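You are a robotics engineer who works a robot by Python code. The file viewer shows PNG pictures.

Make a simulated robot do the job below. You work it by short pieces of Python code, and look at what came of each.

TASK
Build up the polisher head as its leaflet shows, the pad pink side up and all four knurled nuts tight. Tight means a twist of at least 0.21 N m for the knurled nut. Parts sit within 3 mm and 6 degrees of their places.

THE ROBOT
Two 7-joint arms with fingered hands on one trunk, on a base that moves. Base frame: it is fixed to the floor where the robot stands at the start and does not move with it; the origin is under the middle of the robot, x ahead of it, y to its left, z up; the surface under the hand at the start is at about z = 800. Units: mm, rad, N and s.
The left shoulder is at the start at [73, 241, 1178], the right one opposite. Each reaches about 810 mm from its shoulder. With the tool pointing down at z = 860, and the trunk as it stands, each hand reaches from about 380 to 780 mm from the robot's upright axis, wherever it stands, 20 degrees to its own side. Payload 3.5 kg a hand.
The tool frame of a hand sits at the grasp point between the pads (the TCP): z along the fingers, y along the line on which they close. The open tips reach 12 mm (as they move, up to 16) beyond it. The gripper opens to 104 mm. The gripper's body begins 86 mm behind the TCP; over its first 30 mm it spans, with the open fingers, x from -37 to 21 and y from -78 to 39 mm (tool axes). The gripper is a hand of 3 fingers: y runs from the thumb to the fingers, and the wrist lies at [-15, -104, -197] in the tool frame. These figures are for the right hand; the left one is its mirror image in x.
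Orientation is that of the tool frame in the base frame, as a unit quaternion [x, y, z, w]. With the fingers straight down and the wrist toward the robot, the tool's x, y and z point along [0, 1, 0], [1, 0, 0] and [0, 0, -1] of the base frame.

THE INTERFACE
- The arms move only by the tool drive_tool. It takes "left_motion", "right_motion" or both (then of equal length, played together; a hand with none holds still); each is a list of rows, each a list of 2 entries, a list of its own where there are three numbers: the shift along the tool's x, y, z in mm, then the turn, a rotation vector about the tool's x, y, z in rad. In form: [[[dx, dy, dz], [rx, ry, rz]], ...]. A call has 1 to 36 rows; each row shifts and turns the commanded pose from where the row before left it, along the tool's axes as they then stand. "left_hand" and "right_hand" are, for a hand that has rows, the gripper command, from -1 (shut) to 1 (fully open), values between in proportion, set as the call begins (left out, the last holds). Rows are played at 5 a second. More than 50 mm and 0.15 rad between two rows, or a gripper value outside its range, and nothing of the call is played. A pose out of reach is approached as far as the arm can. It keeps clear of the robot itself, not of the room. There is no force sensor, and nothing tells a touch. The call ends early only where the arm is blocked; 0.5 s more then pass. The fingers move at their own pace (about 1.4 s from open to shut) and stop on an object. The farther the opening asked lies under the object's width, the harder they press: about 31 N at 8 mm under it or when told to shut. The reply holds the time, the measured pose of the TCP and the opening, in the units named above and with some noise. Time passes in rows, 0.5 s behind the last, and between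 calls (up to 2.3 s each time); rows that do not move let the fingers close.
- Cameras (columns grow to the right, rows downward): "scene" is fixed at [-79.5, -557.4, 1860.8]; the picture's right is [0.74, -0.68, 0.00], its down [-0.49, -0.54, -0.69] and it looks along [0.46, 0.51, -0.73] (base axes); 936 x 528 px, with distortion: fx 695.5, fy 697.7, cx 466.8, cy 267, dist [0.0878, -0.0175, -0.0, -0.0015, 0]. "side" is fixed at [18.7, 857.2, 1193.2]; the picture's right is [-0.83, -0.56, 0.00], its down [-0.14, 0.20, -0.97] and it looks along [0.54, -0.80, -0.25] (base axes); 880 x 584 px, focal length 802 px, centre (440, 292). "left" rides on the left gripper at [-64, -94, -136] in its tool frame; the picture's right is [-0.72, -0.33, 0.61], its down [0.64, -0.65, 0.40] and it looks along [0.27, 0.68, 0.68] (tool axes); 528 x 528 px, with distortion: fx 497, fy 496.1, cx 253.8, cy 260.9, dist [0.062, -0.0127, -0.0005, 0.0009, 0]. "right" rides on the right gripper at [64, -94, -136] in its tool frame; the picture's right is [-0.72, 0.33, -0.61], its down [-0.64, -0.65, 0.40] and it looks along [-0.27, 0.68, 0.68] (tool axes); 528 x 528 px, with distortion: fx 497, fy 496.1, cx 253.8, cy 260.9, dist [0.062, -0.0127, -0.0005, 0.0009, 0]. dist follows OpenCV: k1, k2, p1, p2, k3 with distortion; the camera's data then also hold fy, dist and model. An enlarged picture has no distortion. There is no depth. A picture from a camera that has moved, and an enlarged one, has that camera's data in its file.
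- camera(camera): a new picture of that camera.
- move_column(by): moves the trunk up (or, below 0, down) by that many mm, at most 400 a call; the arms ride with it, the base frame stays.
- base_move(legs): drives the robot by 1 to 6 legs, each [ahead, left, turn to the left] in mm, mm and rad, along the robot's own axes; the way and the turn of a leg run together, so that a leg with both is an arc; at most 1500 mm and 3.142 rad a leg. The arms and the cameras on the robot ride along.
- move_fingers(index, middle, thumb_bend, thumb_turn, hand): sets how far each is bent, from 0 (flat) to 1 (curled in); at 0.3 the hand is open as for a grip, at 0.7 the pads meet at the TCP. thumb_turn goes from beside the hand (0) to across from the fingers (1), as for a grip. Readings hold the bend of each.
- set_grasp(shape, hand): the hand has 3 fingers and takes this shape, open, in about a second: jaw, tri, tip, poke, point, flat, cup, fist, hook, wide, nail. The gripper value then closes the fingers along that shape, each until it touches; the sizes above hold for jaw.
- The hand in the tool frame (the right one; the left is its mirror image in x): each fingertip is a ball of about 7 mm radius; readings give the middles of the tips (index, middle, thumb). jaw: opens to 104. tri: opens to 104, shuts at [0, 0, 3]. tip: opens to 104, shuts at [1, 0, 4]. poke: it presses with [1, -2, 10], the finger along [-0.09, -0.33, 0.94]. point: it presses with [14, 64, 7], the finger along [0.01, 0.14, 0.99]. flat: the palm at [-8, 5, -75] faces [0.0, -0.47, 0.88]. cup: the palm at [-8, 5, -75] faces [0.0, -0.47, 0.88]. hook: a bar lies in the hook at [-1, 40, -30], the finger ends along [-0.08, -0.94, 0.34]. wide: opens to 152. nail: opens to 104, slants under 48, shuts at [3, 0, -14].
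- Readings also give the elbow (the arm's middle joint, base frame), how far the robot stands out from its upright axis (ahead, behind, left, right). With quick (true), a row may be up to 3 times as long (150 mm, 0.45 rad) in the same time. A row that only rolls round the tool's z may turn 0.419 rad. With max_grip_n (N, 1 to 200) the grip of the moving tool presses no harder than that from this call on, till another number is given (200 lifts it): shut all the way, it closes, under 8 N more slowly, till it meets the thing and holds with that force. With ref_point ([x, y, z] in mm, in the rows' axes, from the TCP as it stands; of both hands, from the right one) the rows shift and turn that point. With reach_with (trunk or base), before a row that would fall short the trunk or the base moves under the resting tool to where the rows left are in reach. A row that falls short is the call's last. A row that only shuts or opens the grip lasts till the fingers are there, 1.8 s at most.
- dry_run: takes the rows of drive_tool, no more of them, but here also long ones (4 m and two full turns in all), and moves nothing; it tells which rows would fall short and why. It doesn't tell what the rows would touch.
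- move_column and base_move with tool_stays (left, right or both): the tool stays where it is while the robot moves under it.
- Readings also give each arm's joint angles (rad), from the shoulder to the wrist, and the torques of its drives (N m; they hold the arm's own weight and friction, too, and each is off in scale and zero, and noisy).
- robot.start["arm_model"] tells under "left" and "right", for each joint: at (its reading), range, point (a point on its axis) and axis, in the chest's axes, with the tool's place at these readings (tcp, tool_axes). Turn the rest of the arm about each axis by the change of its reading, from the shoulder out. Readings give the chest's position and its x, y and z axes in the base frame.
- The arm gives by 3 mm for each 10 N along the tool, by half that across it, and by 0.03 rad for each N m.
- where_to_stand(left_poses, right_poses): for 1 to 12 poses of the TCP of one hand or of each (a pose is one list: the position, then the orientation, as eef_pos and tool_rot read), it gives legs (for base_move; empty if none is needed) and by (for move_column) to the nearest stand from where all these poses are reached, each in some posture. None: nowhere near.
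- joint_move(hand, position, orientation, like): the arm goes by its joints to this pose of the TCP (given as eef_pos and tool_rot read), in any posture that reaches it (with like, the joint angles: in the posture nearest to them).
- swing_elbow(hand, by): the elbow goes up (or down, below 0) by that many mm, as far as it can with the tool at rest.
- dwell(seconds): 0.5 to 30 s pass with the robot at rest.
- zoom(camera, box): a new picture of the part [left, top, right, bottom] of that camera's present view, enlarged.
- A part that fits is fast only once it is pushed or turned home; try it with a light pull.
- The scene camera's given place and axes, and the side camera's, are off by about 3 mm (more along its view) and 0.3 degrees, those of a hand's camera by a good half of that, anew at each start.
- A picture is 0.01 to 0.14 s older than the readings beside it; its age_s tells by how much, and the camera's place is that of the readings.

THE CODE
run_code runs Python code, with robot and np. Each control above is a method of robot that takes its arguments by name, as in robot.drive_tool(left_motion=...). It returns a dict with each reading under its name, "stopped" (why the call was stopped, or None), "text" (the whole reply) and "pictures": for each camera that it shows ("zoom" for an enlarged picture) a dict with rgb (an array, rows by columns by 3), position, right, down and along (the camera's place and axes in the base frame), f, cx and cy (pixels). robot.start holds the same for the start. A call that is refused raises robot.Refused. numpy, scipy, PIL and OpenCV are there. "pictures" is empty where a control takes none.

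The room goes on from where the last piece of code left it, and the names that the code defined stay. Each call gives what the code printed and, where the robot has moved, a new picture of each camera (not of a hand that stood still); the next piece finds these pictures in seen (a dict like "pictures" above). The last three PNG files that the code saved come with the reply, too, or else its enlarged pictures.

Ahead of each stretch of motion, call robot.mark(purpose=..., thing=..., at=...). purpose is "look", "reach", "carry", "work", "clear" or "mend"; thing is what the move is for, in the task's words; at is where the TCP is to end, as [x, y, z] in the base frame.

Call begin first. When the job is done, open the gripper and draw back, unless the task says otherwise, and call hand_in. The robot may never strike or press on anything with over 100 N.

Request:
begin()

```text
The code runs in /workdir/runs/start0.
clock: 0.0
left_eef_pos: [419.9, 333.6, 1150.0]
left_tool_rot: [0.707, 0.707, -0.001, 0.0]
left_gripper_width: 103.9
left_shape: jaw
left_bend: [0.3, 0.3, 0.3, 0.97]
left_fingertips: [[-6.2, 58.0, 2.6], [10.6, 58.6, 3.8], [-0.1, -59.3, 2.6]]
left_joint angles: [1.26, 1.108, -0.295, 2.199, 1.344, -1.976, 0.756]
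left_joint torques: [8.39, 2.68, 1.91, -0.82, -0.34, 0.54, 0.1]
left_elbow: [214.8, 507.3, 1139.7]
right_eef_pos: [506.7, -52.0, 1071.9]
right_tool_rot: [0.707, 0.707, 0.0, 0.0]
right_gripper_width: 103.4
right_shape: jaw
right_bend: [0.3, 0.3, 0.3, 0.97]
right_fingertips: [[6.4, 58.0, 2.2], [-10.5, 59.2, 3.8], [0.6, -59.2, 2.1]]
right_joint angles: [1.452, 0.271, -0.953, 1.911, 0.756, -2.011, 1.161]
right_joint torques: [10.13, 0.22, 6.76, 2.48, -0.81, 0.36, 0.01]
right_elbow: [364.4, -301.3, 1116.6]
trunk travel left (down, up): [-275.0, 479.0]
robot x, y, heading: [-0.9, 0.7, 0.003]
stands out: [582.0, 240.0, 584.0, 365.0]
chest position: [53.6, 0.1, 1182.3]
chest axes: [[0.989, 0.0, -0.1482], [0.0, 1.0, 0.0], [0.1482, 0.0, 0.989]]
at 0 s; pictures: scene, right, left, side
```

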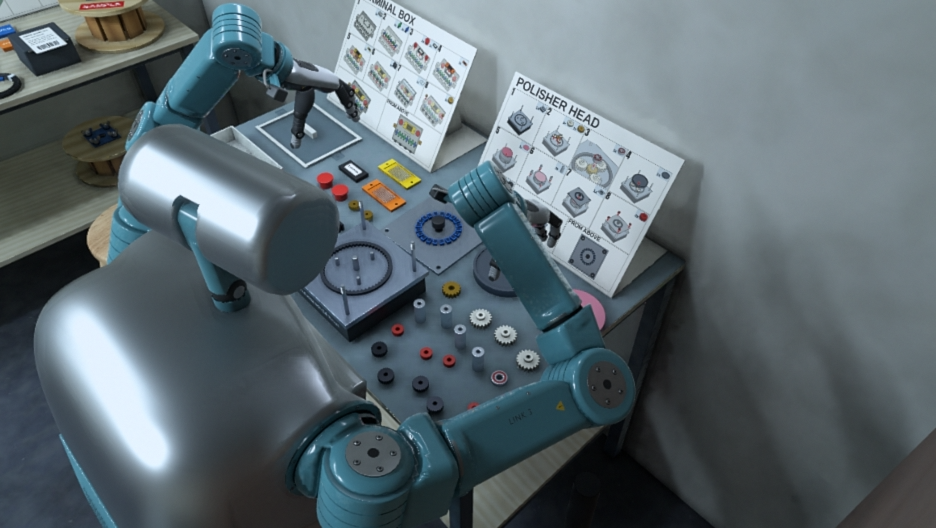

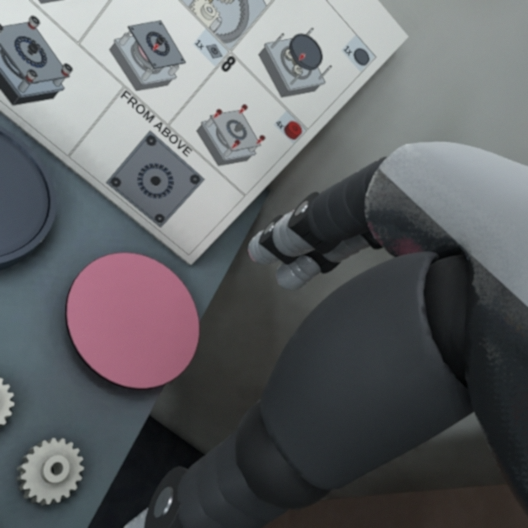

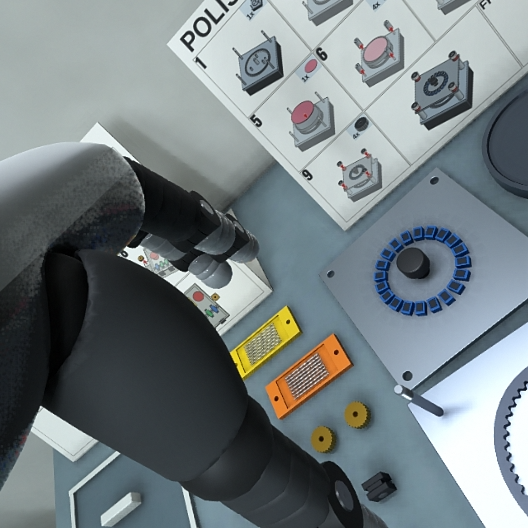

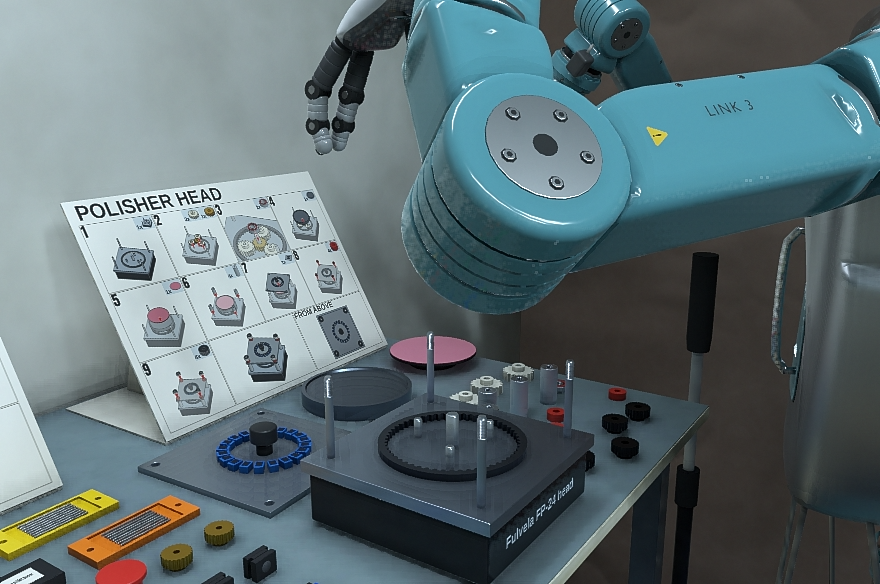

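```python
import numpy as np
from PIL import Image
print(robot.start.keys())
def Z(cam, box, name):
    r = robot.zoom(camera=cam, box=box)
    p = r['pictures']['zoom']
    Image.fromarray(p['rgb']).save(name)
    print(name, p['rgb'].shape, {k:v for k,v in p.items() if k!='rgb'})
    return p
z1=Z('scene',[470,60,700,300],'a.png')
z2=Z('side',[55,165,395,445],'b.png')
z3=Z('scene',[290,190,620,430],'c.png')
```

```text
dict_keys(['stopped', 'text', 'clock', 'left_eef_pos', 'left_tool_rot', 'left_gripper_width', 'left_shape', 'left_bend', 'left_fingertips', 'left_joint angles', 'left_joint torques', 'left_elbow', 'right_eef_pos', 'right_tool_rot', 'right_gripper_width', 'right_shape', 'right_bend', 'right_fingertips', 'right_joint angles', 'right_joint torques', 'right_elbow', 'trunk travel left (down, up)', 'robot x, y, heading', 'stands out', 'chest position', 'chest axes', 'pictures', 'arm_model'])
a.png (526, 936, 3) {'position': array([ -79.5, -557.4, 1860.8]), 'right': array([ 0.7371, -0.6757,  0.    ]), 'down': array([-0.4914, -0.5361, -0.6864]), 'along': array([ 0.4638,  0.506 , -0.7272]), 'f': 1537.9, 'cx': 208.6, 'cy': 452.8, 'age_s': 0.041}
b.png (584, 880, 3) {'position': array([  18.7,  857.2, 1193.2]), 'right': array([-0.828 , -0.5607,  0.    ]), 'down': array([-0.1388,  0.2049, -0.9689]), 'along': array([ 0.5433, -0.8023, -0.2475]), 'f': 1673.3, 'cx': 888.4, 'cy': 264.9, 'age_s': 0.047}
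c.png (526, 936, 3) {'position': array([ -79.5, -557.4, 1860.8]), 'right': array([ 0.7371, -0.6757,  0.    ]), 'down': array([-0.4914, -0.5361, -0.6864]), 'along': array([ 0.4638,  0.506 , -0.7272]), 'f': 1533.7, 'cx': 493.1, 'cy': 168.9, 'age_s': 0.041}
at 0 s; pictures: a.png, b.png, c.png
```

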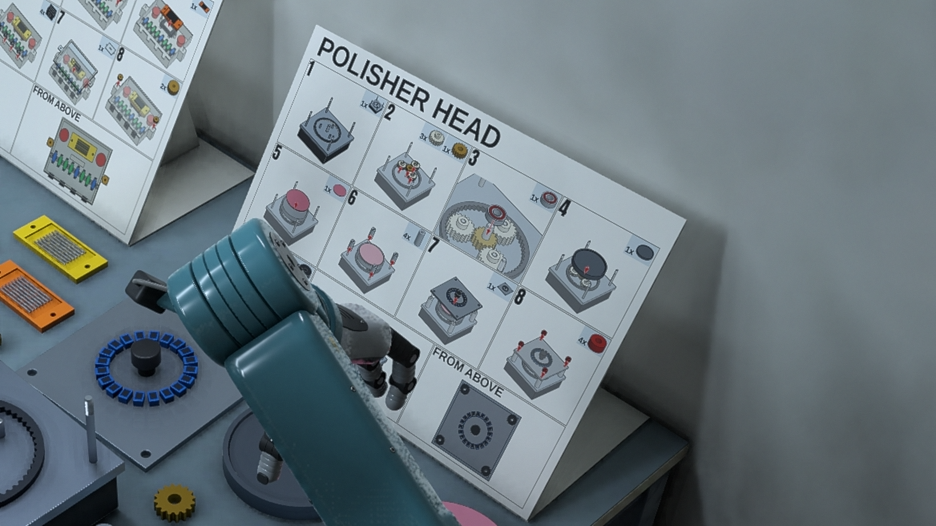

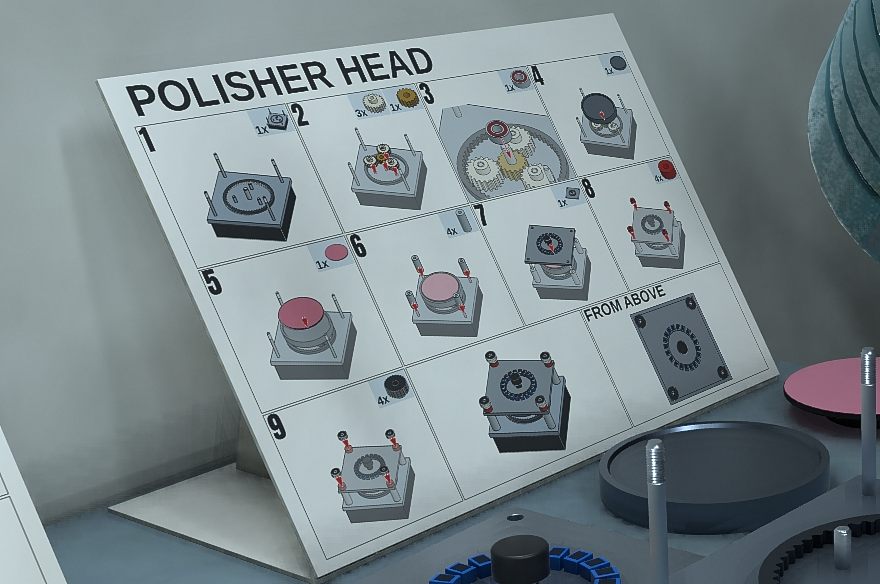

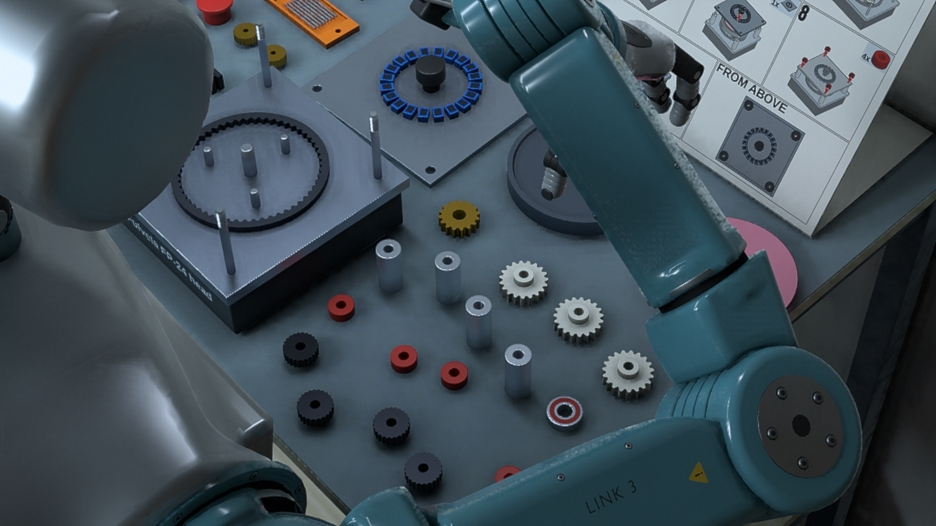

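```python
z1=Z('scene',[500,85,610,150],'a.png')
z2=Z('scene',[560,120,680,200],'b.png')
z3=Z('side',[140,195,290,295],'c.png')
```

```text
a.png (526, 936, 3) {'position': array([ -79.5, -557.4, 1860.8]), 'right': array([ 0.7371, -0.6757,  0.    ]), 'down': array([-0.4914, -0.5361, -0.6864]), 'along': array([ 0.4638,  0.506 , -0.7272]), 'f': 5679.9, 'cx': -248.8, 'cy': 1472.7, 'age_s': 0.041}
b.png (526, 936, 3) {'position': array([ -79.5, -557.4, 1860.8]), 'right': array([ 0.7371, -0.6757,  0.    ]), 'down': array([-0.4914, -0.5361, -0.6864]), 'along': array([ 0.4638,  0.506 , -0.7272]), 'f': 4596.6, 'cx': -538.1, 'cy': 963.8, 'age_s': 0.041}
c.png (584, 880, 3) {'position': array([  18.7,  857.2, 1193.2]), 'right': array([-0.828 , -0.5607,  0.    ]), 'down': array([-0.1388,  0.2049, -0.9689]), 'along': array([ 0.5433, -0.8023, -0.2475]), 'f': 4685.2, 'cx': 1754.0, 'cy': 566.5, 'age_s': 0.047}
at 0 s; pictures: a.png, b.png, c.png
```

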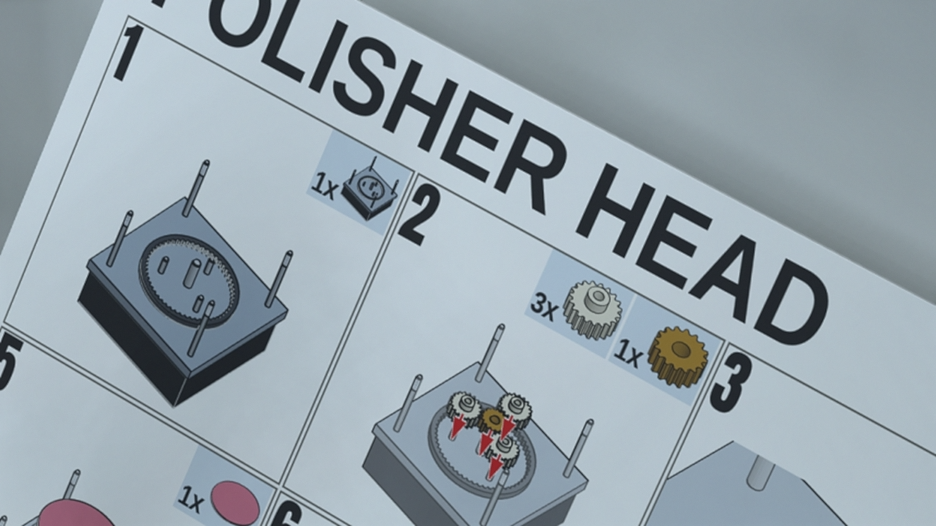

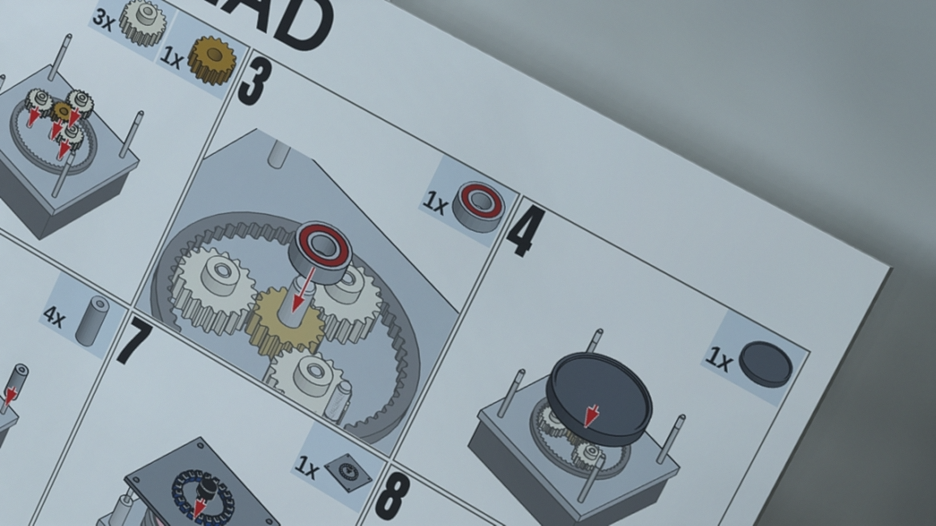

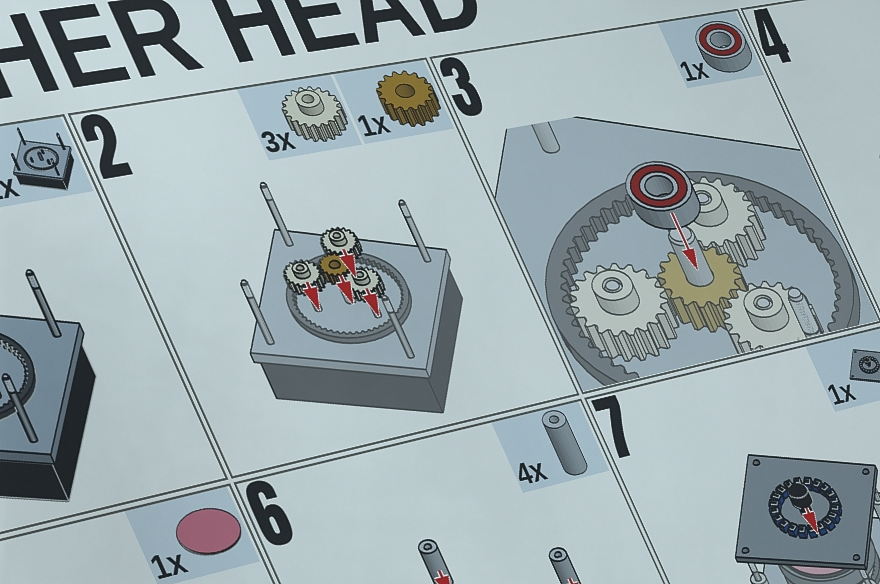

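```python
z1=Z('side',[120,265,270,365],'a.png')
z2=Z('side',[150,325,300,425],'b.png')
z3=Z('side',[240,230,390,370],'c.png')
```

```text
a.png (584, 880, 3) {'position': array([  18.7,  857.2, 1193.2]), 'right': array([-0.828 , -0.5607,  0.    ]), 'down': array([-0.1388,  0.2049, -0.9689]), 'along': array([ 0.5433, -0.8023, -0.2475]), 'f': 4685.2, 'cx': 1870.8, 'cy': 157.7, 'age_s': 0.047}
b.png (584, 880, 3) {'position': array([  18.7,  857.2, 1193.2]), 'right': array([-0.828 , -0.5607,  0.    ]), 'down': array([-0.1388,  0.2049, -0.9689]), 'along': array([ 0.5433, -0.8023, -0.2475]), 'f': 4685.2, 'cx': 1695.6, 'cy': -192.7, 'age_s': 0.047}
c.png (584, 880, 3) {'position': array([  18.7,  857.2, 1193.2]), 'right': array([-0.828 , -0.5607,  0.    ]), 'down': array([-0.1388,  0.2049, -0.9689]), 'along': array([ 0.5433, -0.8023, -0.2475]), 'f': 3346.6, 'cx': 961.4, 'cy': 258.6, 'age_s': 0.047}
at 0 s; pictures: a.png, b.png, c.png
```

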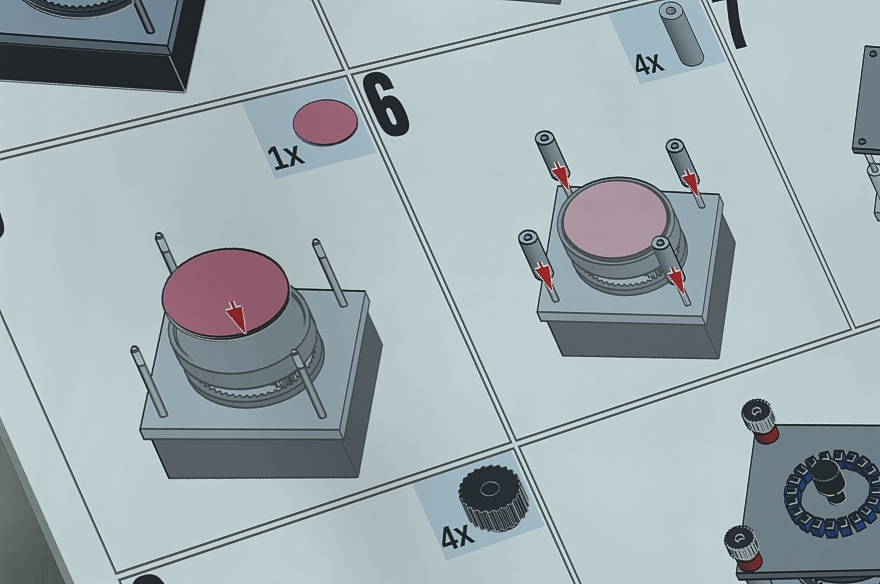

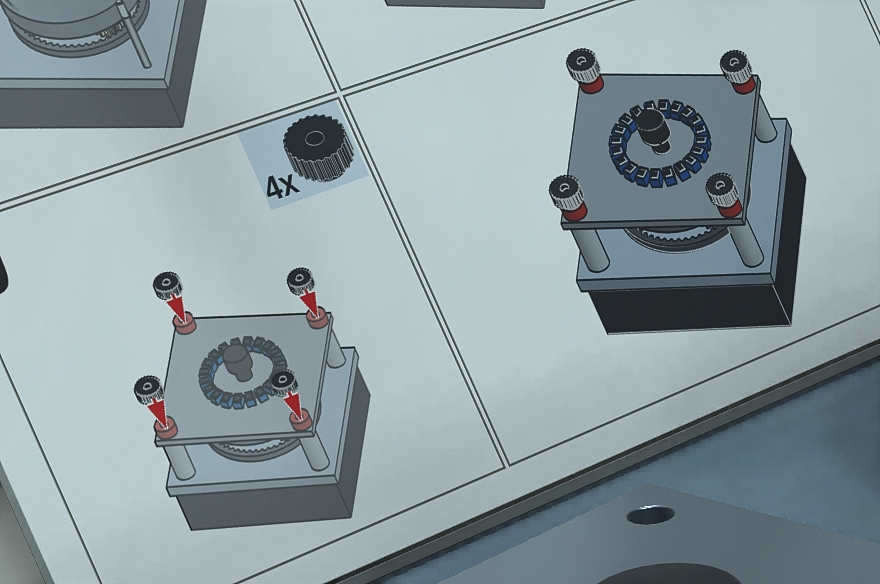

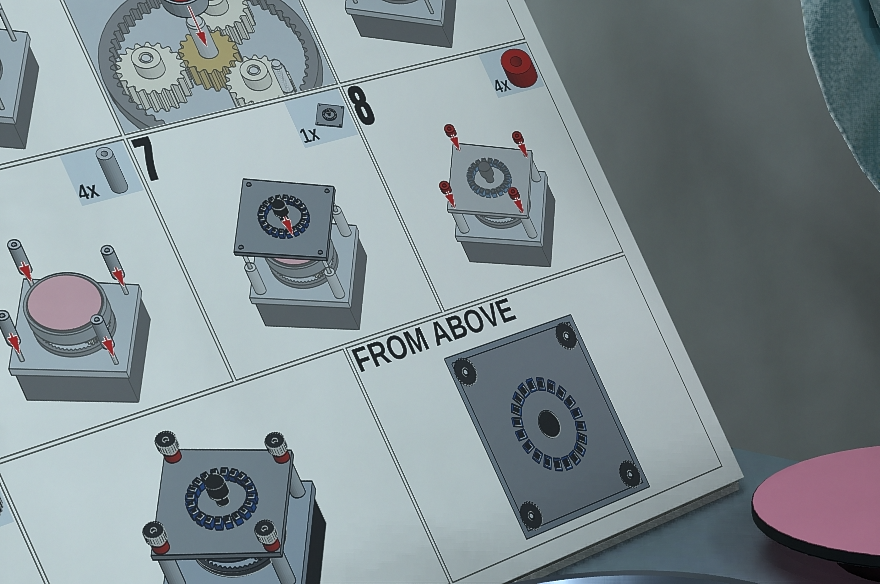

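```python
z1=Z('left',[220,0,440,220],'a.png')
z2=Z('right',[90,0,340,230],'b.png')
z3=Z('left',[370,0,528,158],'c.png')
```

```text
a.png (528, 528, 3) {'position': array([ 326.7,  270.3, 1286.1]), 'right': array([-0.3259, -0.7188, -0.6142]), 'down': array([-0.6523,  0.6411, -0.4042]), 'along': array([ 0.6843,  0.2689, -0.6778]), 'f': 1202.8, 'cx': 81.7, 'cy': 624.2, 'age_s': 0.044}
b.png (528, 528, 3) {'position': array([ 410.7,   11.7, 1205.5]), 'right': array([ 0.3272, -0.7186,  0.6137]), 'down': array([-0.6515, -0.6419, -0.4043]), 'along': array([ 0.6844, -0.2675, -0.6782]), 'f': 1054.6, 'cx': 345.4, 'cy': 569.3, 'age_s': 0.024}
c.png (528, 528, 3) {'position': array([ 326.7,  270.3, 1286.1]), 'right': array([-0.3259, -0.7188, -0.6142]), 'down': array([-0.6523,  0.6411, -0.4042]), 'along': array([ 0.6843,  0.2689, -0.6778]), 'f': 1689.3, 'cx': -386.1, 'cy': 871.2, 'age_s': 0.044}
at 0 s; pictures: a.png, b.png, c.png
```

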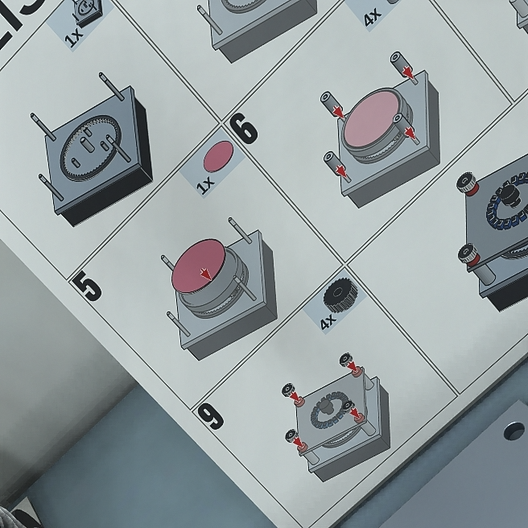

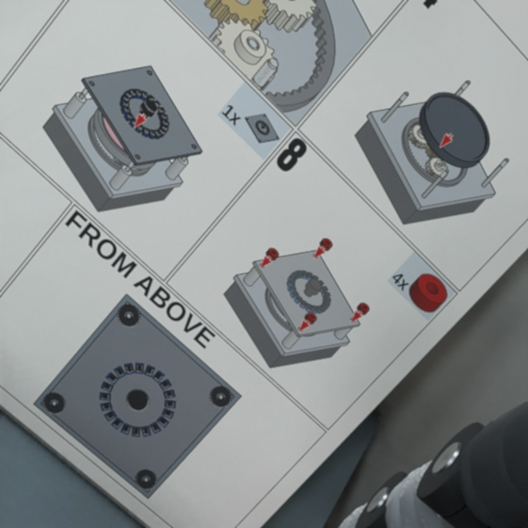

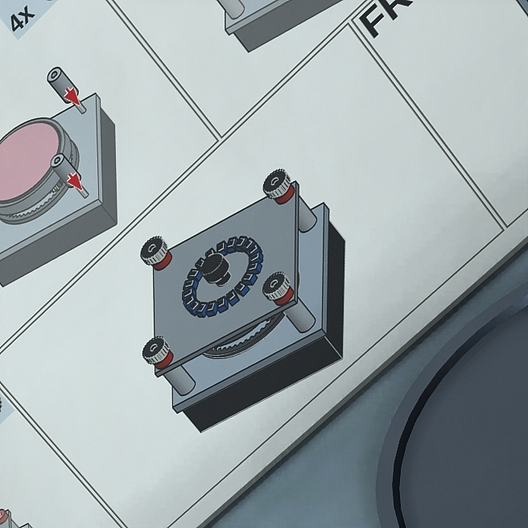

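```python
S={}
S['base']=Z('scene',[290,195,446,345],'a.png')
S['sbase']=Z('side',[295,320,605,584],'b.png')
S['gears']=Z('scene',[405,275,561,400],'c.png')
```

```text
a.png (526, 936, 3) {'position': array([ -79.5, -557.4, 1860.8]), 'right': array([ 0.7371, -0.6757,  0.    ]), 'down': array([-0.4914, -0.5361, -0.6864]), 'along': array([ 0.4638,  0.506 , -0.7272]), 'f': 2449.1, 'cx': 813.7, 'cy': 252.3, 'age_s': 0.041}
b.png (584, 880, 3) {'position': array([  18.7,  857.2, 1193.2]), 'right': array([-0.828 , -0.5607,  0.    ]), 'down': array([-0.1388,  0.2049, -0.9689]), 'along': array([ 0.5433, -0.8023, -0.2475]), 'f': 1774.7, 'cx': 417.9, 'cy': -61.9, 'age_s': 0.047}
c.png (526, 936, 3) {'position': array([ -79.5, -557.4, 1860.8]), 'right': array([ 0.7371, -0.6757,  0.    ]), 'down': array([-0.4914, -0.5361, -0.6864]), 'along': array([ 0.4638,  0.506 , -0.7272]), 'f': 2942.6, 'cx': 399.5, 'cy': -33.8, 'age_s': 0.041}
at 0 s; pictures: a.png, b.png, c.png
```

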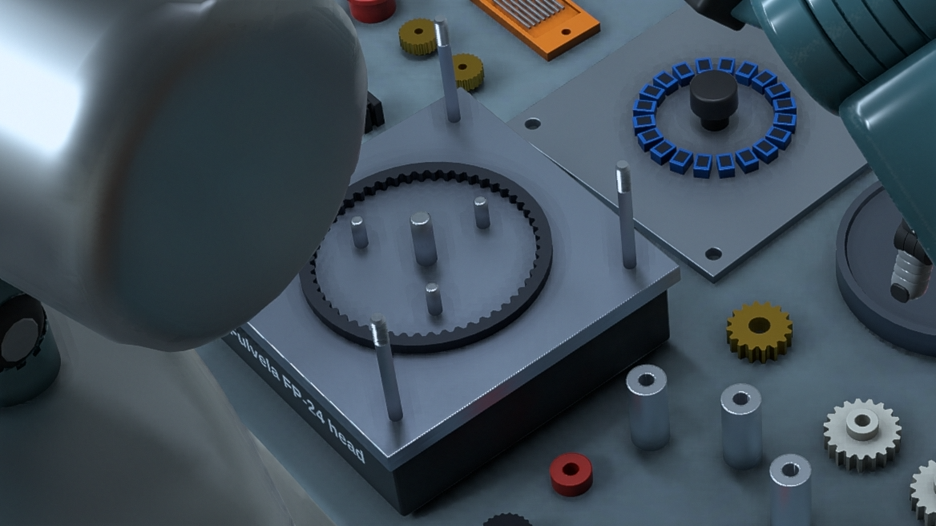

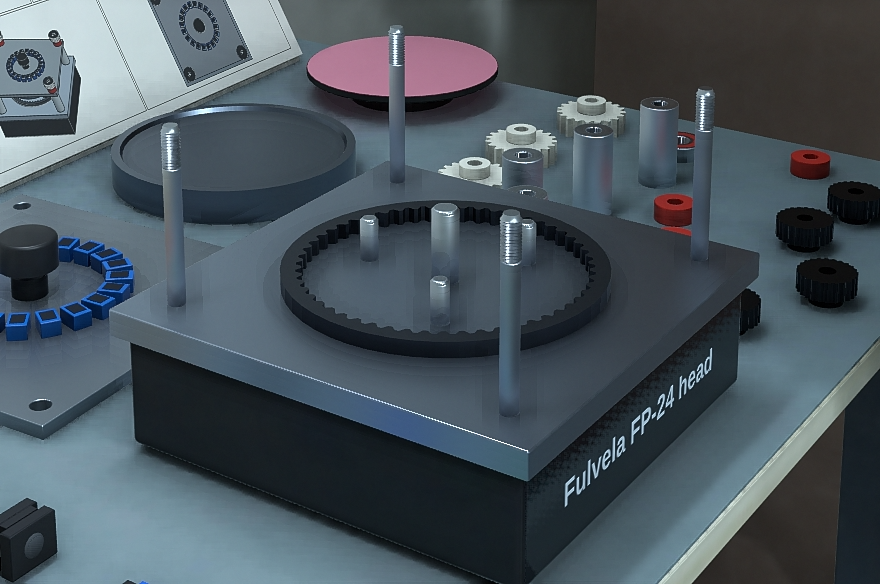

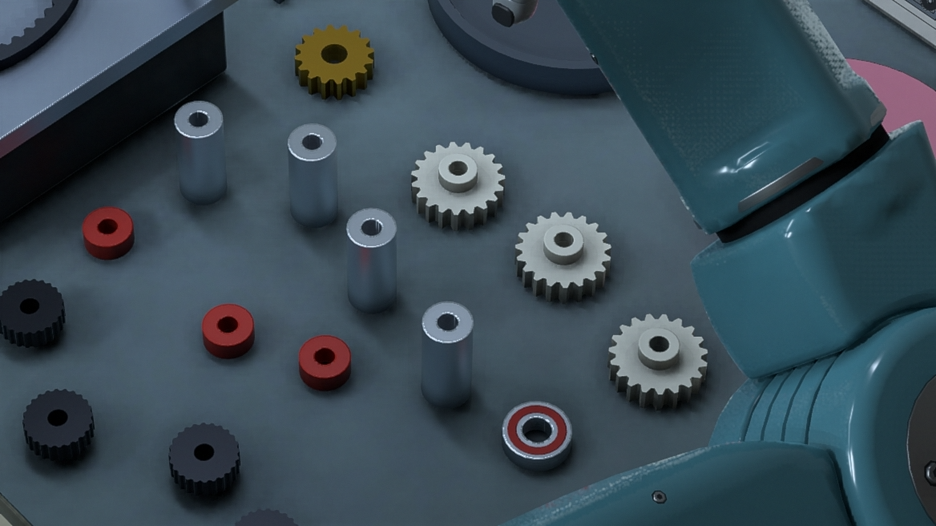

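```python
S['s1']=Z('side',[375,320,525,420],'a.png')
S['s2']=Z('side',[505,350,665,470],'b.png')
S['s3']=Z('side',[375,395,535,500],'c.png')
```

```text
a.png (584, 880, 3) {'position': array([  18.7,  857.2, 1193.2]), 'right': array([-0.828 , -0.5607,  0.    ]), 'down': array([-0.1388,  0.2049, -0.9689]), 'along': array([ 0.5433, -0.8023, -0.2475]), 'f': 4685.2, 'cx': 381.6, 'cy': -163.5, 'age_s': 0.047}
b.png (584, 880, 3) {'position': array([  18.7,  857.2, 1193.2]), 'right': array([-0.828 , -0.5607,  0.    ]), 'down': array([-0.1388,  0.2049, -0.9689]), 'along': array([ 0.5433, -0.8023, -0.2475]), 'f': 3904.3, 'cx': -265.7, 'cy': -282.3, 'age_s': 0.047}
c.png (584, 880, 3) {'position': array([  18.7,  857.2, 1193.2]), 'right': array([-0.828 , -0.5607,  0.    ]), 'down': array([-0.1388,  0.2049, -0.9689]), 'along': array([ 0.5433, -0.8023, -0.2475]), 'f': 4412.4, 'cx': 357.5, 'cy': -563.2, 'age_s': 0.047}
at 0 s; pictures: a.png, b.png, c.png
```

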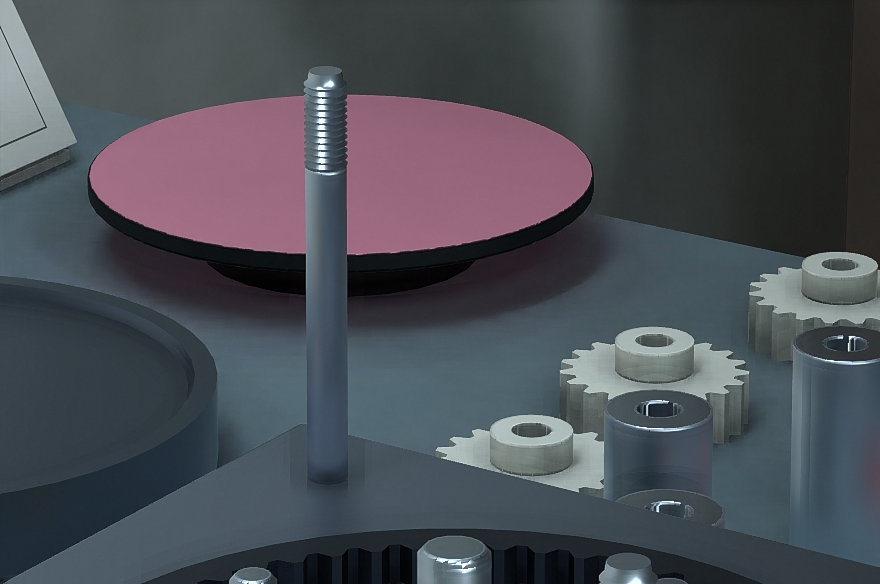

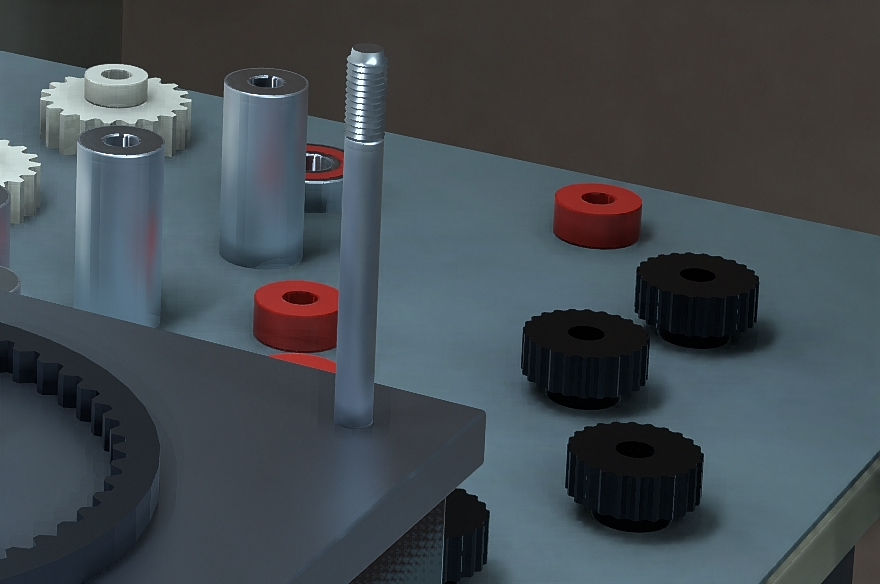

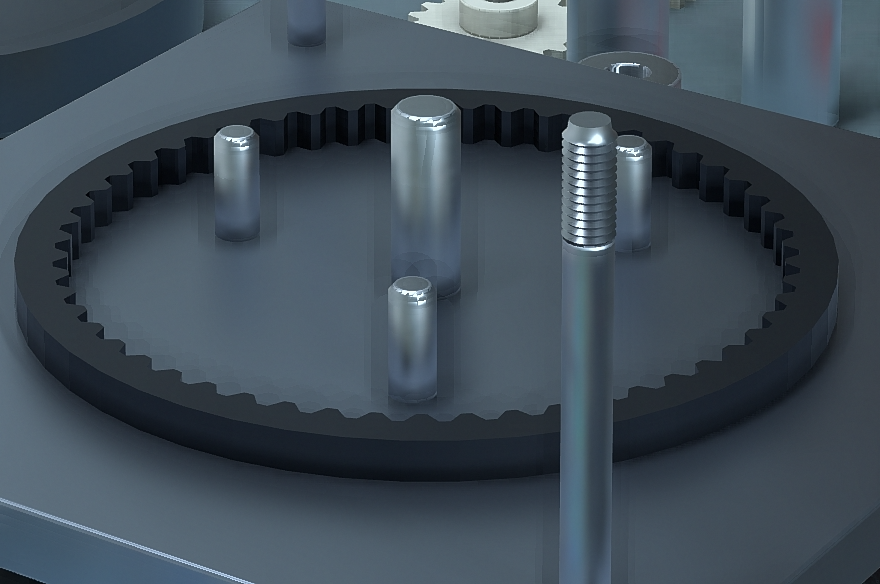

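```python
S['s4']=Z('side',[130,390,360,530],'a.png')
S['s5']=Z('side',[285,350,435,450],'b.png')
S['r1']=Z('right',[0,240,230,520],'c.png')
```

```text
a.png (584, 880, 3) {'position': array([  18.7,  857.2, 1193.2]), 'right': array([-0.828 , -0.5607,  0.    ]), 'down': array([-0.1388,  0.2049, -0.9689]), 'along': array([ 0.5433, -0.8023, -0.2475]), 'f': 3069.5, 'cx': 1186.1, 'cy': -350.8, 'age_s': 0.047}
b.png (584, 880, 3) {'position': array([  18.7,  857.2, 1193.2]), 'right': array([-0.828 , -0.5607,  0.    ]), 'down': array([-0.1388,  0.2049, -0.9689]), 'along': array([ 0.5433, -0.8023, -0.2475]), 'f': 4685.2, 'cx': 907.2, 'cy': -338.7, 'age_s': 0.047}
c.png (528, 528, 3) {'position': array([ 410.7,   11.7, 1205.5]), 'right': array([ 0.3272, -0.7186,  0.6137]), 'down': array([-0.6515, -0.6419, -0.4043]), 'along': array([ 0.6844, -0.2675, -0.6782]), 'f': 948.0, 'cx': 514.4, 'cy': 39.9, 'age_s': 0.024}
at 0 s; pictures: a.png, b.png, c.png
```

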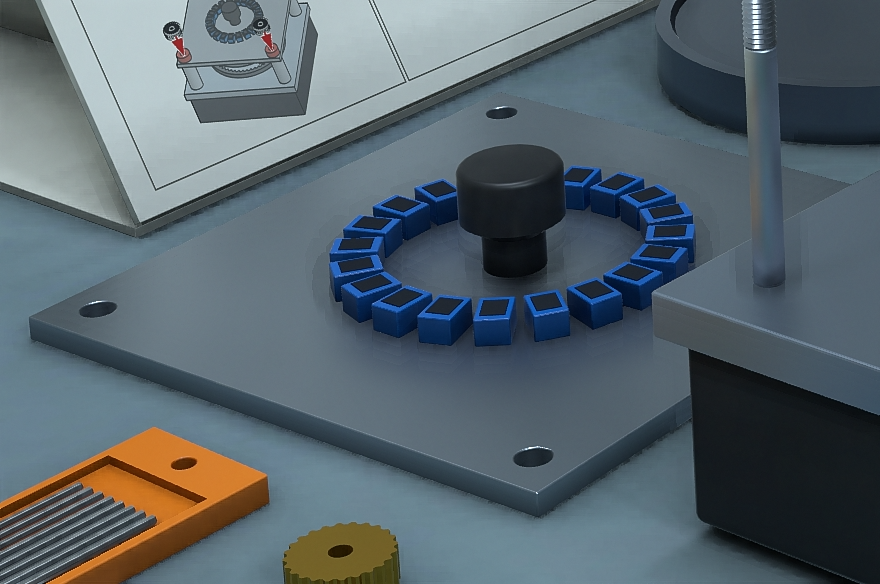

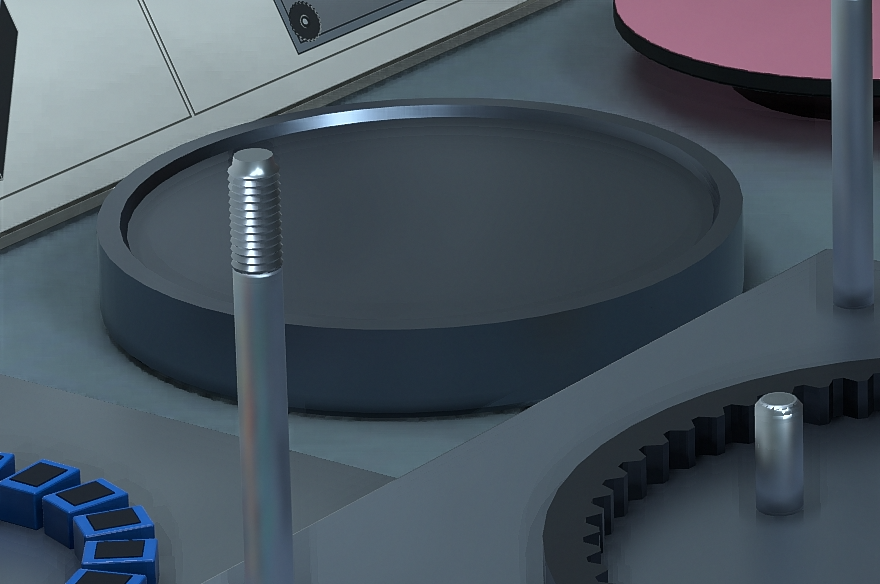

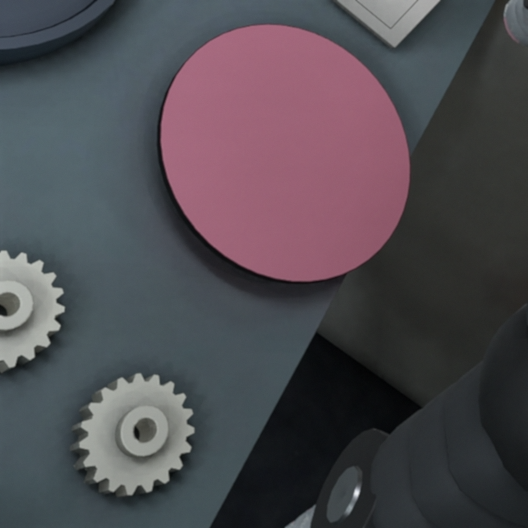

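```python
import cv2, pickle
from scipy.spatial.transform import Rotation as Rot
from scipy.optimize import least_squares
np.set_printoptions(precision=2, suppress=True, linewidth=150)
def Z(cam, box, name=None):
    r = robot.zoom(camera=cam, box=[float(b) for b in box])
    p = dict(r['pictures']['zoom']); p['cam']=cam
    if name: Image.fromarray(p['rgb']).save(name)
    return p
def axes(p):
    R=np.array([p['right'],p['down'],p['along']],float)
    U,_,Vt=np.linalg.svd(R); return U@Vt
def ray(p,u,v):
    d=np.array([(u-p['cx'])/p['f'],(v-p['cy'])/p['f'],1.0])
    d=axes(p).T@d
    return np.array(p['position'],float), d/np.linalg.norm(d)
def proj(p,P):
    q=(np.atleast_2d(P)-p['position'])@axes(p).T
    uv=np.stack([p['cx']+p['f']*q[:,0]/q[:,2],p['cy']+p['f']*q[:,1]/q[:,2]],1)
    return uv[0] if np.ndim(P)==1 else uv
def hit(p,u,v,z):
    o,d=ray(p,u,v); return o+d*(z-o[2])/d[2]
def tri(*obs):
    A=np.zeros((3,3));b=np.zeros(3);rs=[]
    for p,u,v in obs:
        o,d=ray(p,u,v); M=np.eye(3)-np.outer(d,d);A+=M;b+=M@o;rs.append((o,M))
    P=np.linalg.solve(A,b)
    return P,np.array([np.linalg.norm(M@(P-o)) for o,M in rs])
a,b=S['base'],S['sbase']
pts={'stud_far_left':((440,23),(170,126)),'stud_far_right':((622,164),(396,28)),'stud_near_right':((377,319),(705,91)),
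'stud_fl_b':((453,118),(176,302)),'stud_fr_b':((629,264),(398,180)),'stud_nr_b':((395,415),(700,259)),
'pinC':((421,217),(445,207)),'pin1':((480,200),(369,218)),'pin2':((357,220),(440,280)),'pin3':((432,287),(528,222)),
'pinCb':((427,259),(445,281)),'pin1b':((483,224),(369,257)),'pin2b':((361,244),(440,322)),
'knob':((713,84),(26,236)),'holeA':((533,123),(40,405))}
for k,(x,y) in pts.items(): print(k,*tri((a,*x),(b,*y)))
g=S['gears']
print('g3',*tri((g,659,345),(S['s2'],115,74)))
print('g2',*tri((g,563,240),(S['s1'],654,341)))
print('g1',*tri((g,457,168),(S['s1'],532,430)))
print('sp4',*tri((g,447,321),(S['s2'],266,81)))
print('sp3',*tri((g,371,227),(S['s2'],120,141)))
print('sp2',*tri((g,312,142),(S['s1'],659,409)))
print('sp1',*tri((g,198,119),(S['s1'],670,510)))
print('col',*tri((g,324,356),(S['s2'],300,298)))
print('nut',*tri((g,204,452),(S['s2'],586,333)))
print('nut',*tri((g,58,417),(S['s2'],635,449)))
print('brg',*tri((g,537,429),(S['s2'],314,161)))
print(robot.start['arm_model'])
print(robot.start['pictures']['scene'].keys())
```

```text
stud_far_left [473.79 358.21 942.88] [2.89 2.89]
stud_far_right [475.64 198.8  943.59] [1.57 1.57]
stud_near_right [315.88 197.37 942.59] [2.56 2.56]
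stud_fl_b [473.6  359.26 867.25] [2.25 2.25]
stud_fr_b [474.83 198.29 866.7 ] [1.82 1.82]
stud_nr_b [315.28 197.67 866.15] [1.94 1.94]
pinC [395.42 277.86 899.31] [2.03 2.03]
pin1 [434.38 278.46 885.25] [1.88 1.88]
pin2 [374.98 312.41 885.01] [2.12 2.12]
pin3 [375.4  243.22 885.06] [2. 2.]
pinCb [395.01 278.1  865.87] [2.11 2.11]
pin1b [434.28 278.24 866.69] [2.3 2.3]
pin2b [374.72 312.17 866.47] [2.48 2.48]
knob [624.2 301.3 838.6] [1.17 1.17]
holeA [539.73 375.96 808.07] [1.63 1.63]
g3 [517.15 -74.53 819.01] [1.74 1.74]
g2 [526.81  -5.38 819.06] [1.62 1.62]
g1 [520.15  56.84 819.39] [1.59 1.59]
sp4 [442.76 -18.66 848.44] [1.58 1.58]
sp3 [453.25  41.09 848.05] [1.68 1.68]
sp2 [466.14  94.8  848.2 ] [1.7 1.7]
sp1 [437.   139.48 848.56] [1.75 1.75]
col [410.19  24.25 810.18] [1.82 1.82]
nut [337.34  18.03 816.12] [1.96 1.96]
nut [302.9   73.72 816.23] [2.07 2.07]
brg [451.14 -66.2  809.97] [0.88 0.88]
{'left': {'at': [1.25943, 1.10863, -0.29444, 2.19859, 1.34373, -1.97519, 0.7559], 'range': [[-1.15192, 2.96706], [-0.40143, 2.56563], [-2.56563, 2.56563], [0.03491, 2.51327], [-2.86234, 2.86234], [-2.00713, 2.00713], [-3.00197, 3.00197]], 'point': [[20.0, 173.5, 0.0], [20.0, 240.5, 0.0], [58.4, 321.5, -12.4], [163.5, 506.8, -17.3], [199.3, 469.2, 60.6], [234.9, 349.9, 203.2], [274.1, 349.9, 164.6]], 'axis': [[0.0, -1.0, 0.0], [0.3064, 0.0, 0.9519], [-0.4244, -0.8951, 0.1366], [0.7264, -0.4267, -0.5387], [-0.1881, 0.6305, -0.7531], [-0.4805, -0.7278, -0.4893], [-0.7135, 0.0, 0.7007]], 'slides': [False, False, False, False, False, False, False], 'tcp': [367.4, 334.8, 23.6], 'tool_axes': [[-0.0002, 1.0, -0.0002], [0.989, 0.0002, 0.1481], [0.1481, -0.0001, -0.989]]}, 'right': {'at': [1.45211, 0.27088, -0.9533, 1.91096, 0.75555, -2.00992, 1.15995], 'range': [[-1.15192, 2.96706],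 [-0.40143, 2.56563], [-2.56563, 2.56563], [0.03491, 2.51327], [-2.86234, 2.86234], [-2.00713, 2.00713], [-3.00197, 3.00197]], 'point': [[20.0, -173.5, 0.0], [20.0, -240.5, 0.0], [106.6, -264.7, -10.3], [316.8, -298.7, -18.6], [340.9, -224.5, 33.1], [331.4, -67.4, 138.3], [370.7, -67.4, 99.7]], 'axis': [[0.0, -1.0, 0.0], [-0.1184, 0.0, -0.993], [0.9567, -0.2677, -0.1141], [-0.0574, -0.5579, 0.8279], [-0.0503, 0.8298, 0.5557], [0.6419, -0.3994, 0.6545], [0.7139, -0.0002, -0.7003]], 'slides': [False, False, False, False, False, False, False], 'tcp': [464.0, -52.3, -41.3], 'tool_axes': [[0.0002, 1.0, -0.0001], [0.9889, -0.0002, 0.1487], [0.1487, -0.0001, -0.9889]]}}
dict_keys(['position', 'right', 'down', 'along', 'f', 'cx', 'cy', 'fy', 'dist', 'model', 'age_s', 'rgb'])
at 0 s; pictures: none, as the robot has not moved
```

```python
S['sun']=Z('scene',[400,265,556,353],'a.png')
S['ring']=Z('scene',[285,225,441,313],'b.png')
S['g23']=Z('scene',[440,310,596,398],'c.png')
```

```text
at 0 s; pictures: a.png, b.png, c.png
```

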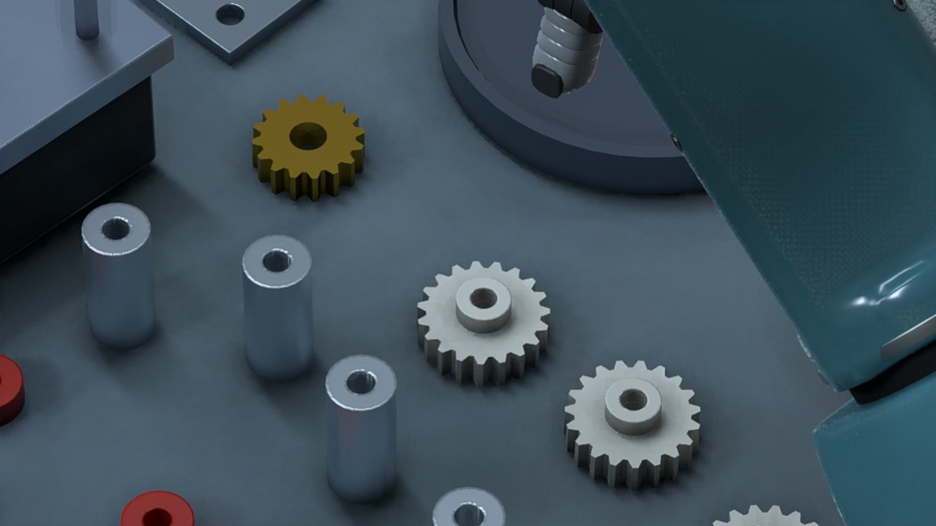

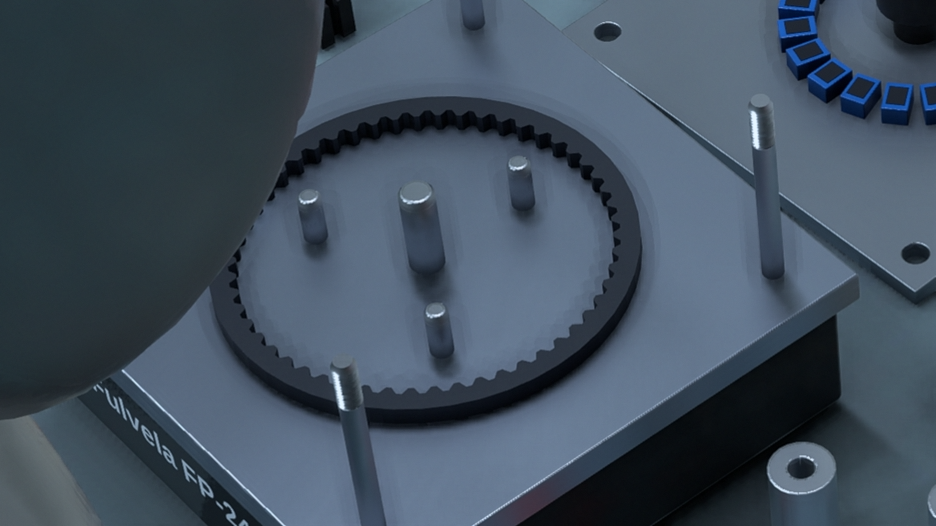

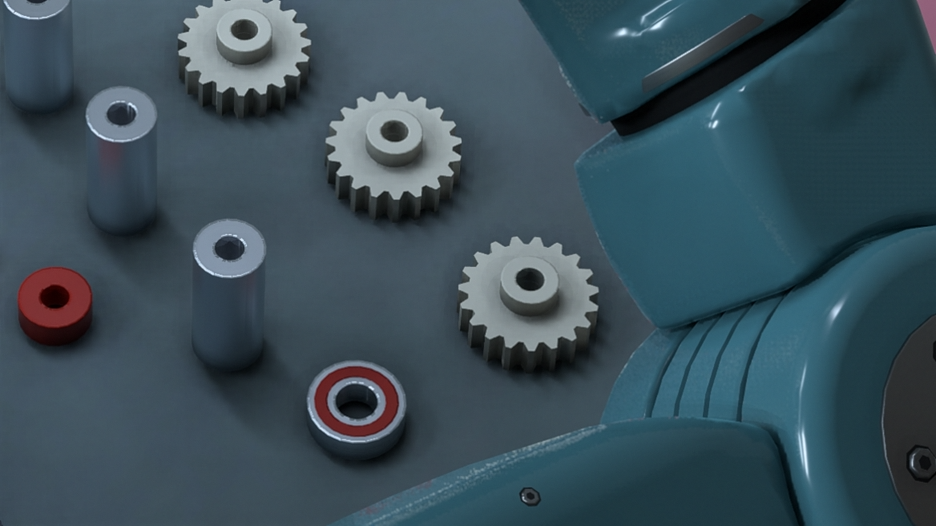

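```python
S['nuts']=Z('scene',[350,325,506,420],'a.png')
S['l1']=Z('left',[310,160,528,400],'b.png')
S['l2']=Z('left',[380,350,528,528],'c.png')
```

```text
at 0 s; pictures: a.png, b.png, c.png
```

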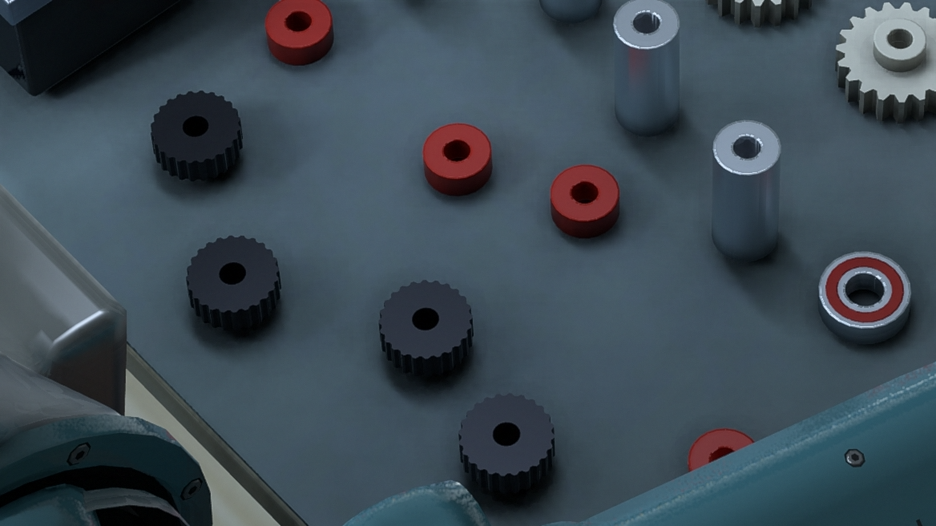

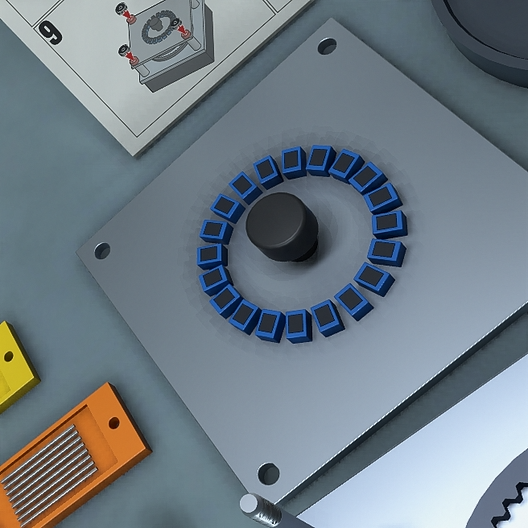

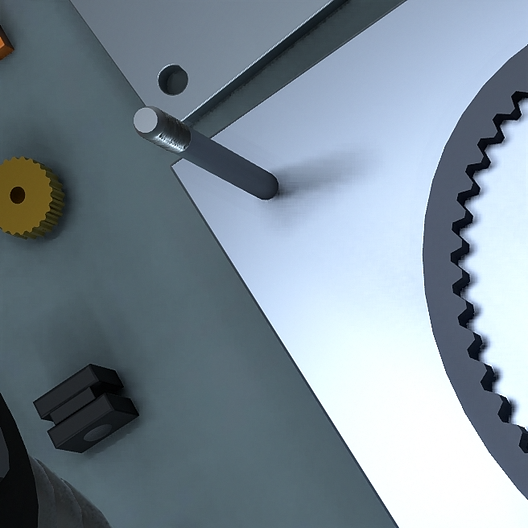

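```python
from scipy.ndimage import map_coordinates, gaussian_filter
def ortho(p,c,z,half,s=6):
    n=int(2*half*s)
    # image: up = +x, left = +y
    xs=c[0]+half-(np.arange(n)+.5)/s; ys=c[1]+half-(np.arange(n)+.5)/s
    X,Y=np.meshgrid(xs,ys,indexing='ij')
    uv=proj(p,np.stack([X.ravel(),Y.ravel(),np.full(X.size,z)],1))-0.5
    return cv2.remap(p['rgb'],uv[:,0].reshape(n,n).astype('f4'),uv[:,1].reshape(n,n).astype('f4'),cv2.INTER_CUBIC)
def samp(p,P,sig=0.7):
    key='_g%s'%sig
    if key not in p: p[key]=np.stack([gaussian_filter(p['rgb'][...,i].astype(float),sig) for i in range(3)],-1)
    uv=proj(p,P.reshape(-1,3))-0.5
    return np.stack([map_coordinates(p[key][...,i],[uv[:,1],uv[:,0]],order=1,mode='nearest') for i in range(3)],-1).reshape(P.shape[:-1]+(3,))
def fitc(p,c,z,r,w=1.2,angs=None,fixr=False,it=3,sign=0):
    c=np.array(c[:2],float)
    th=np.radians(np.arange(0,360,4) if angs is None else np.array(angs))
    for k in range(it):
        rr=r+np.linspace(-w,w,49)
        P=np.stack([c[0]+np.outer(np.cos(th),rr),c[1]+np.outer(np.sin(th),rr),np.full((len(th),len(rr)),z)],-1)
        I=samp(p,P); G=np.gradient(I,axis=1)
        G=np.linalg.norm(G,axis=2) if sign==0 else sign*G.sum(2)
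        j=G.argmax(1); wt=np.sqrt(np.clip(G.max(1)/np.median(G.max(1)),0,1.5))
        Q=P[np.arange(len(th)),j,:2]
        f=lambda x:wt*(np.linalg.norm(Q-x[:2],axis=1)-(r if fixr else x[2]))
        s=least_squares(f,[c[0],c[1],r],loss='cauchy',f_scale=0.12)
        c=s.x[:2]; r=r if fixr else s.x[2]; w=max(w*0.7,0.6)
    return np.array([c[0],c[1],z]),r,np.median(abs(s.fun))
def circ(img,p,c,r,col=(0,255,0),off=(0,0),sc=1):
    th=np.linspace(0,2*np.pi,73)
    uv=proj(p,np.stack([c[0]+r*np.cos(th),c[1]+r*np.sin(th),np.full(73,c[2])],1))
    cv2.polylines(img,[np.round(((uv-off)*sc-.5)*16).astype(np.int32)],True,col,1,cv2.LINE_AA,4)
def save(img,name): Image.fromarray(np.ascontiguousarray(img)).save(name)
def gam(img,g=0.6): return (255*(img/255.)**g).astype(np.uint8)
ims=[]
for nm,pn,uv,z in [('sun','sun',(308,136),812),('g1','sun',(484,298),819),('g2','g23',(394,131),819),('g3','g23',(530,279),819)]:
    c=hit(S[pn],*uv,z); print(nm,c)
    ims.append(ortho(S[pn],c,812,26,8))
save(np.vstack([np.hstack(ims[:2]),np.hstack(ims[2:])]),'a.png')
c=hit(S['ring'],427,262,866); print(c)
save(gam(np.hstack([ortho(S['ring'],c,874,75,5),ortho(S['s3'],hit(S['s3'],427,287,866),874,75,5)])),'b.png')
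```

```text
sun [527.66 151.1  812.  ]
g1 [519.01  55.77 819.  ]
g2 [525.43  -6.06 819.  ]
g3 [515.81 -74.84 819.  ]
[392.52 276.78 866.  ]
at 0 s; pictures: a.png, b.png
```

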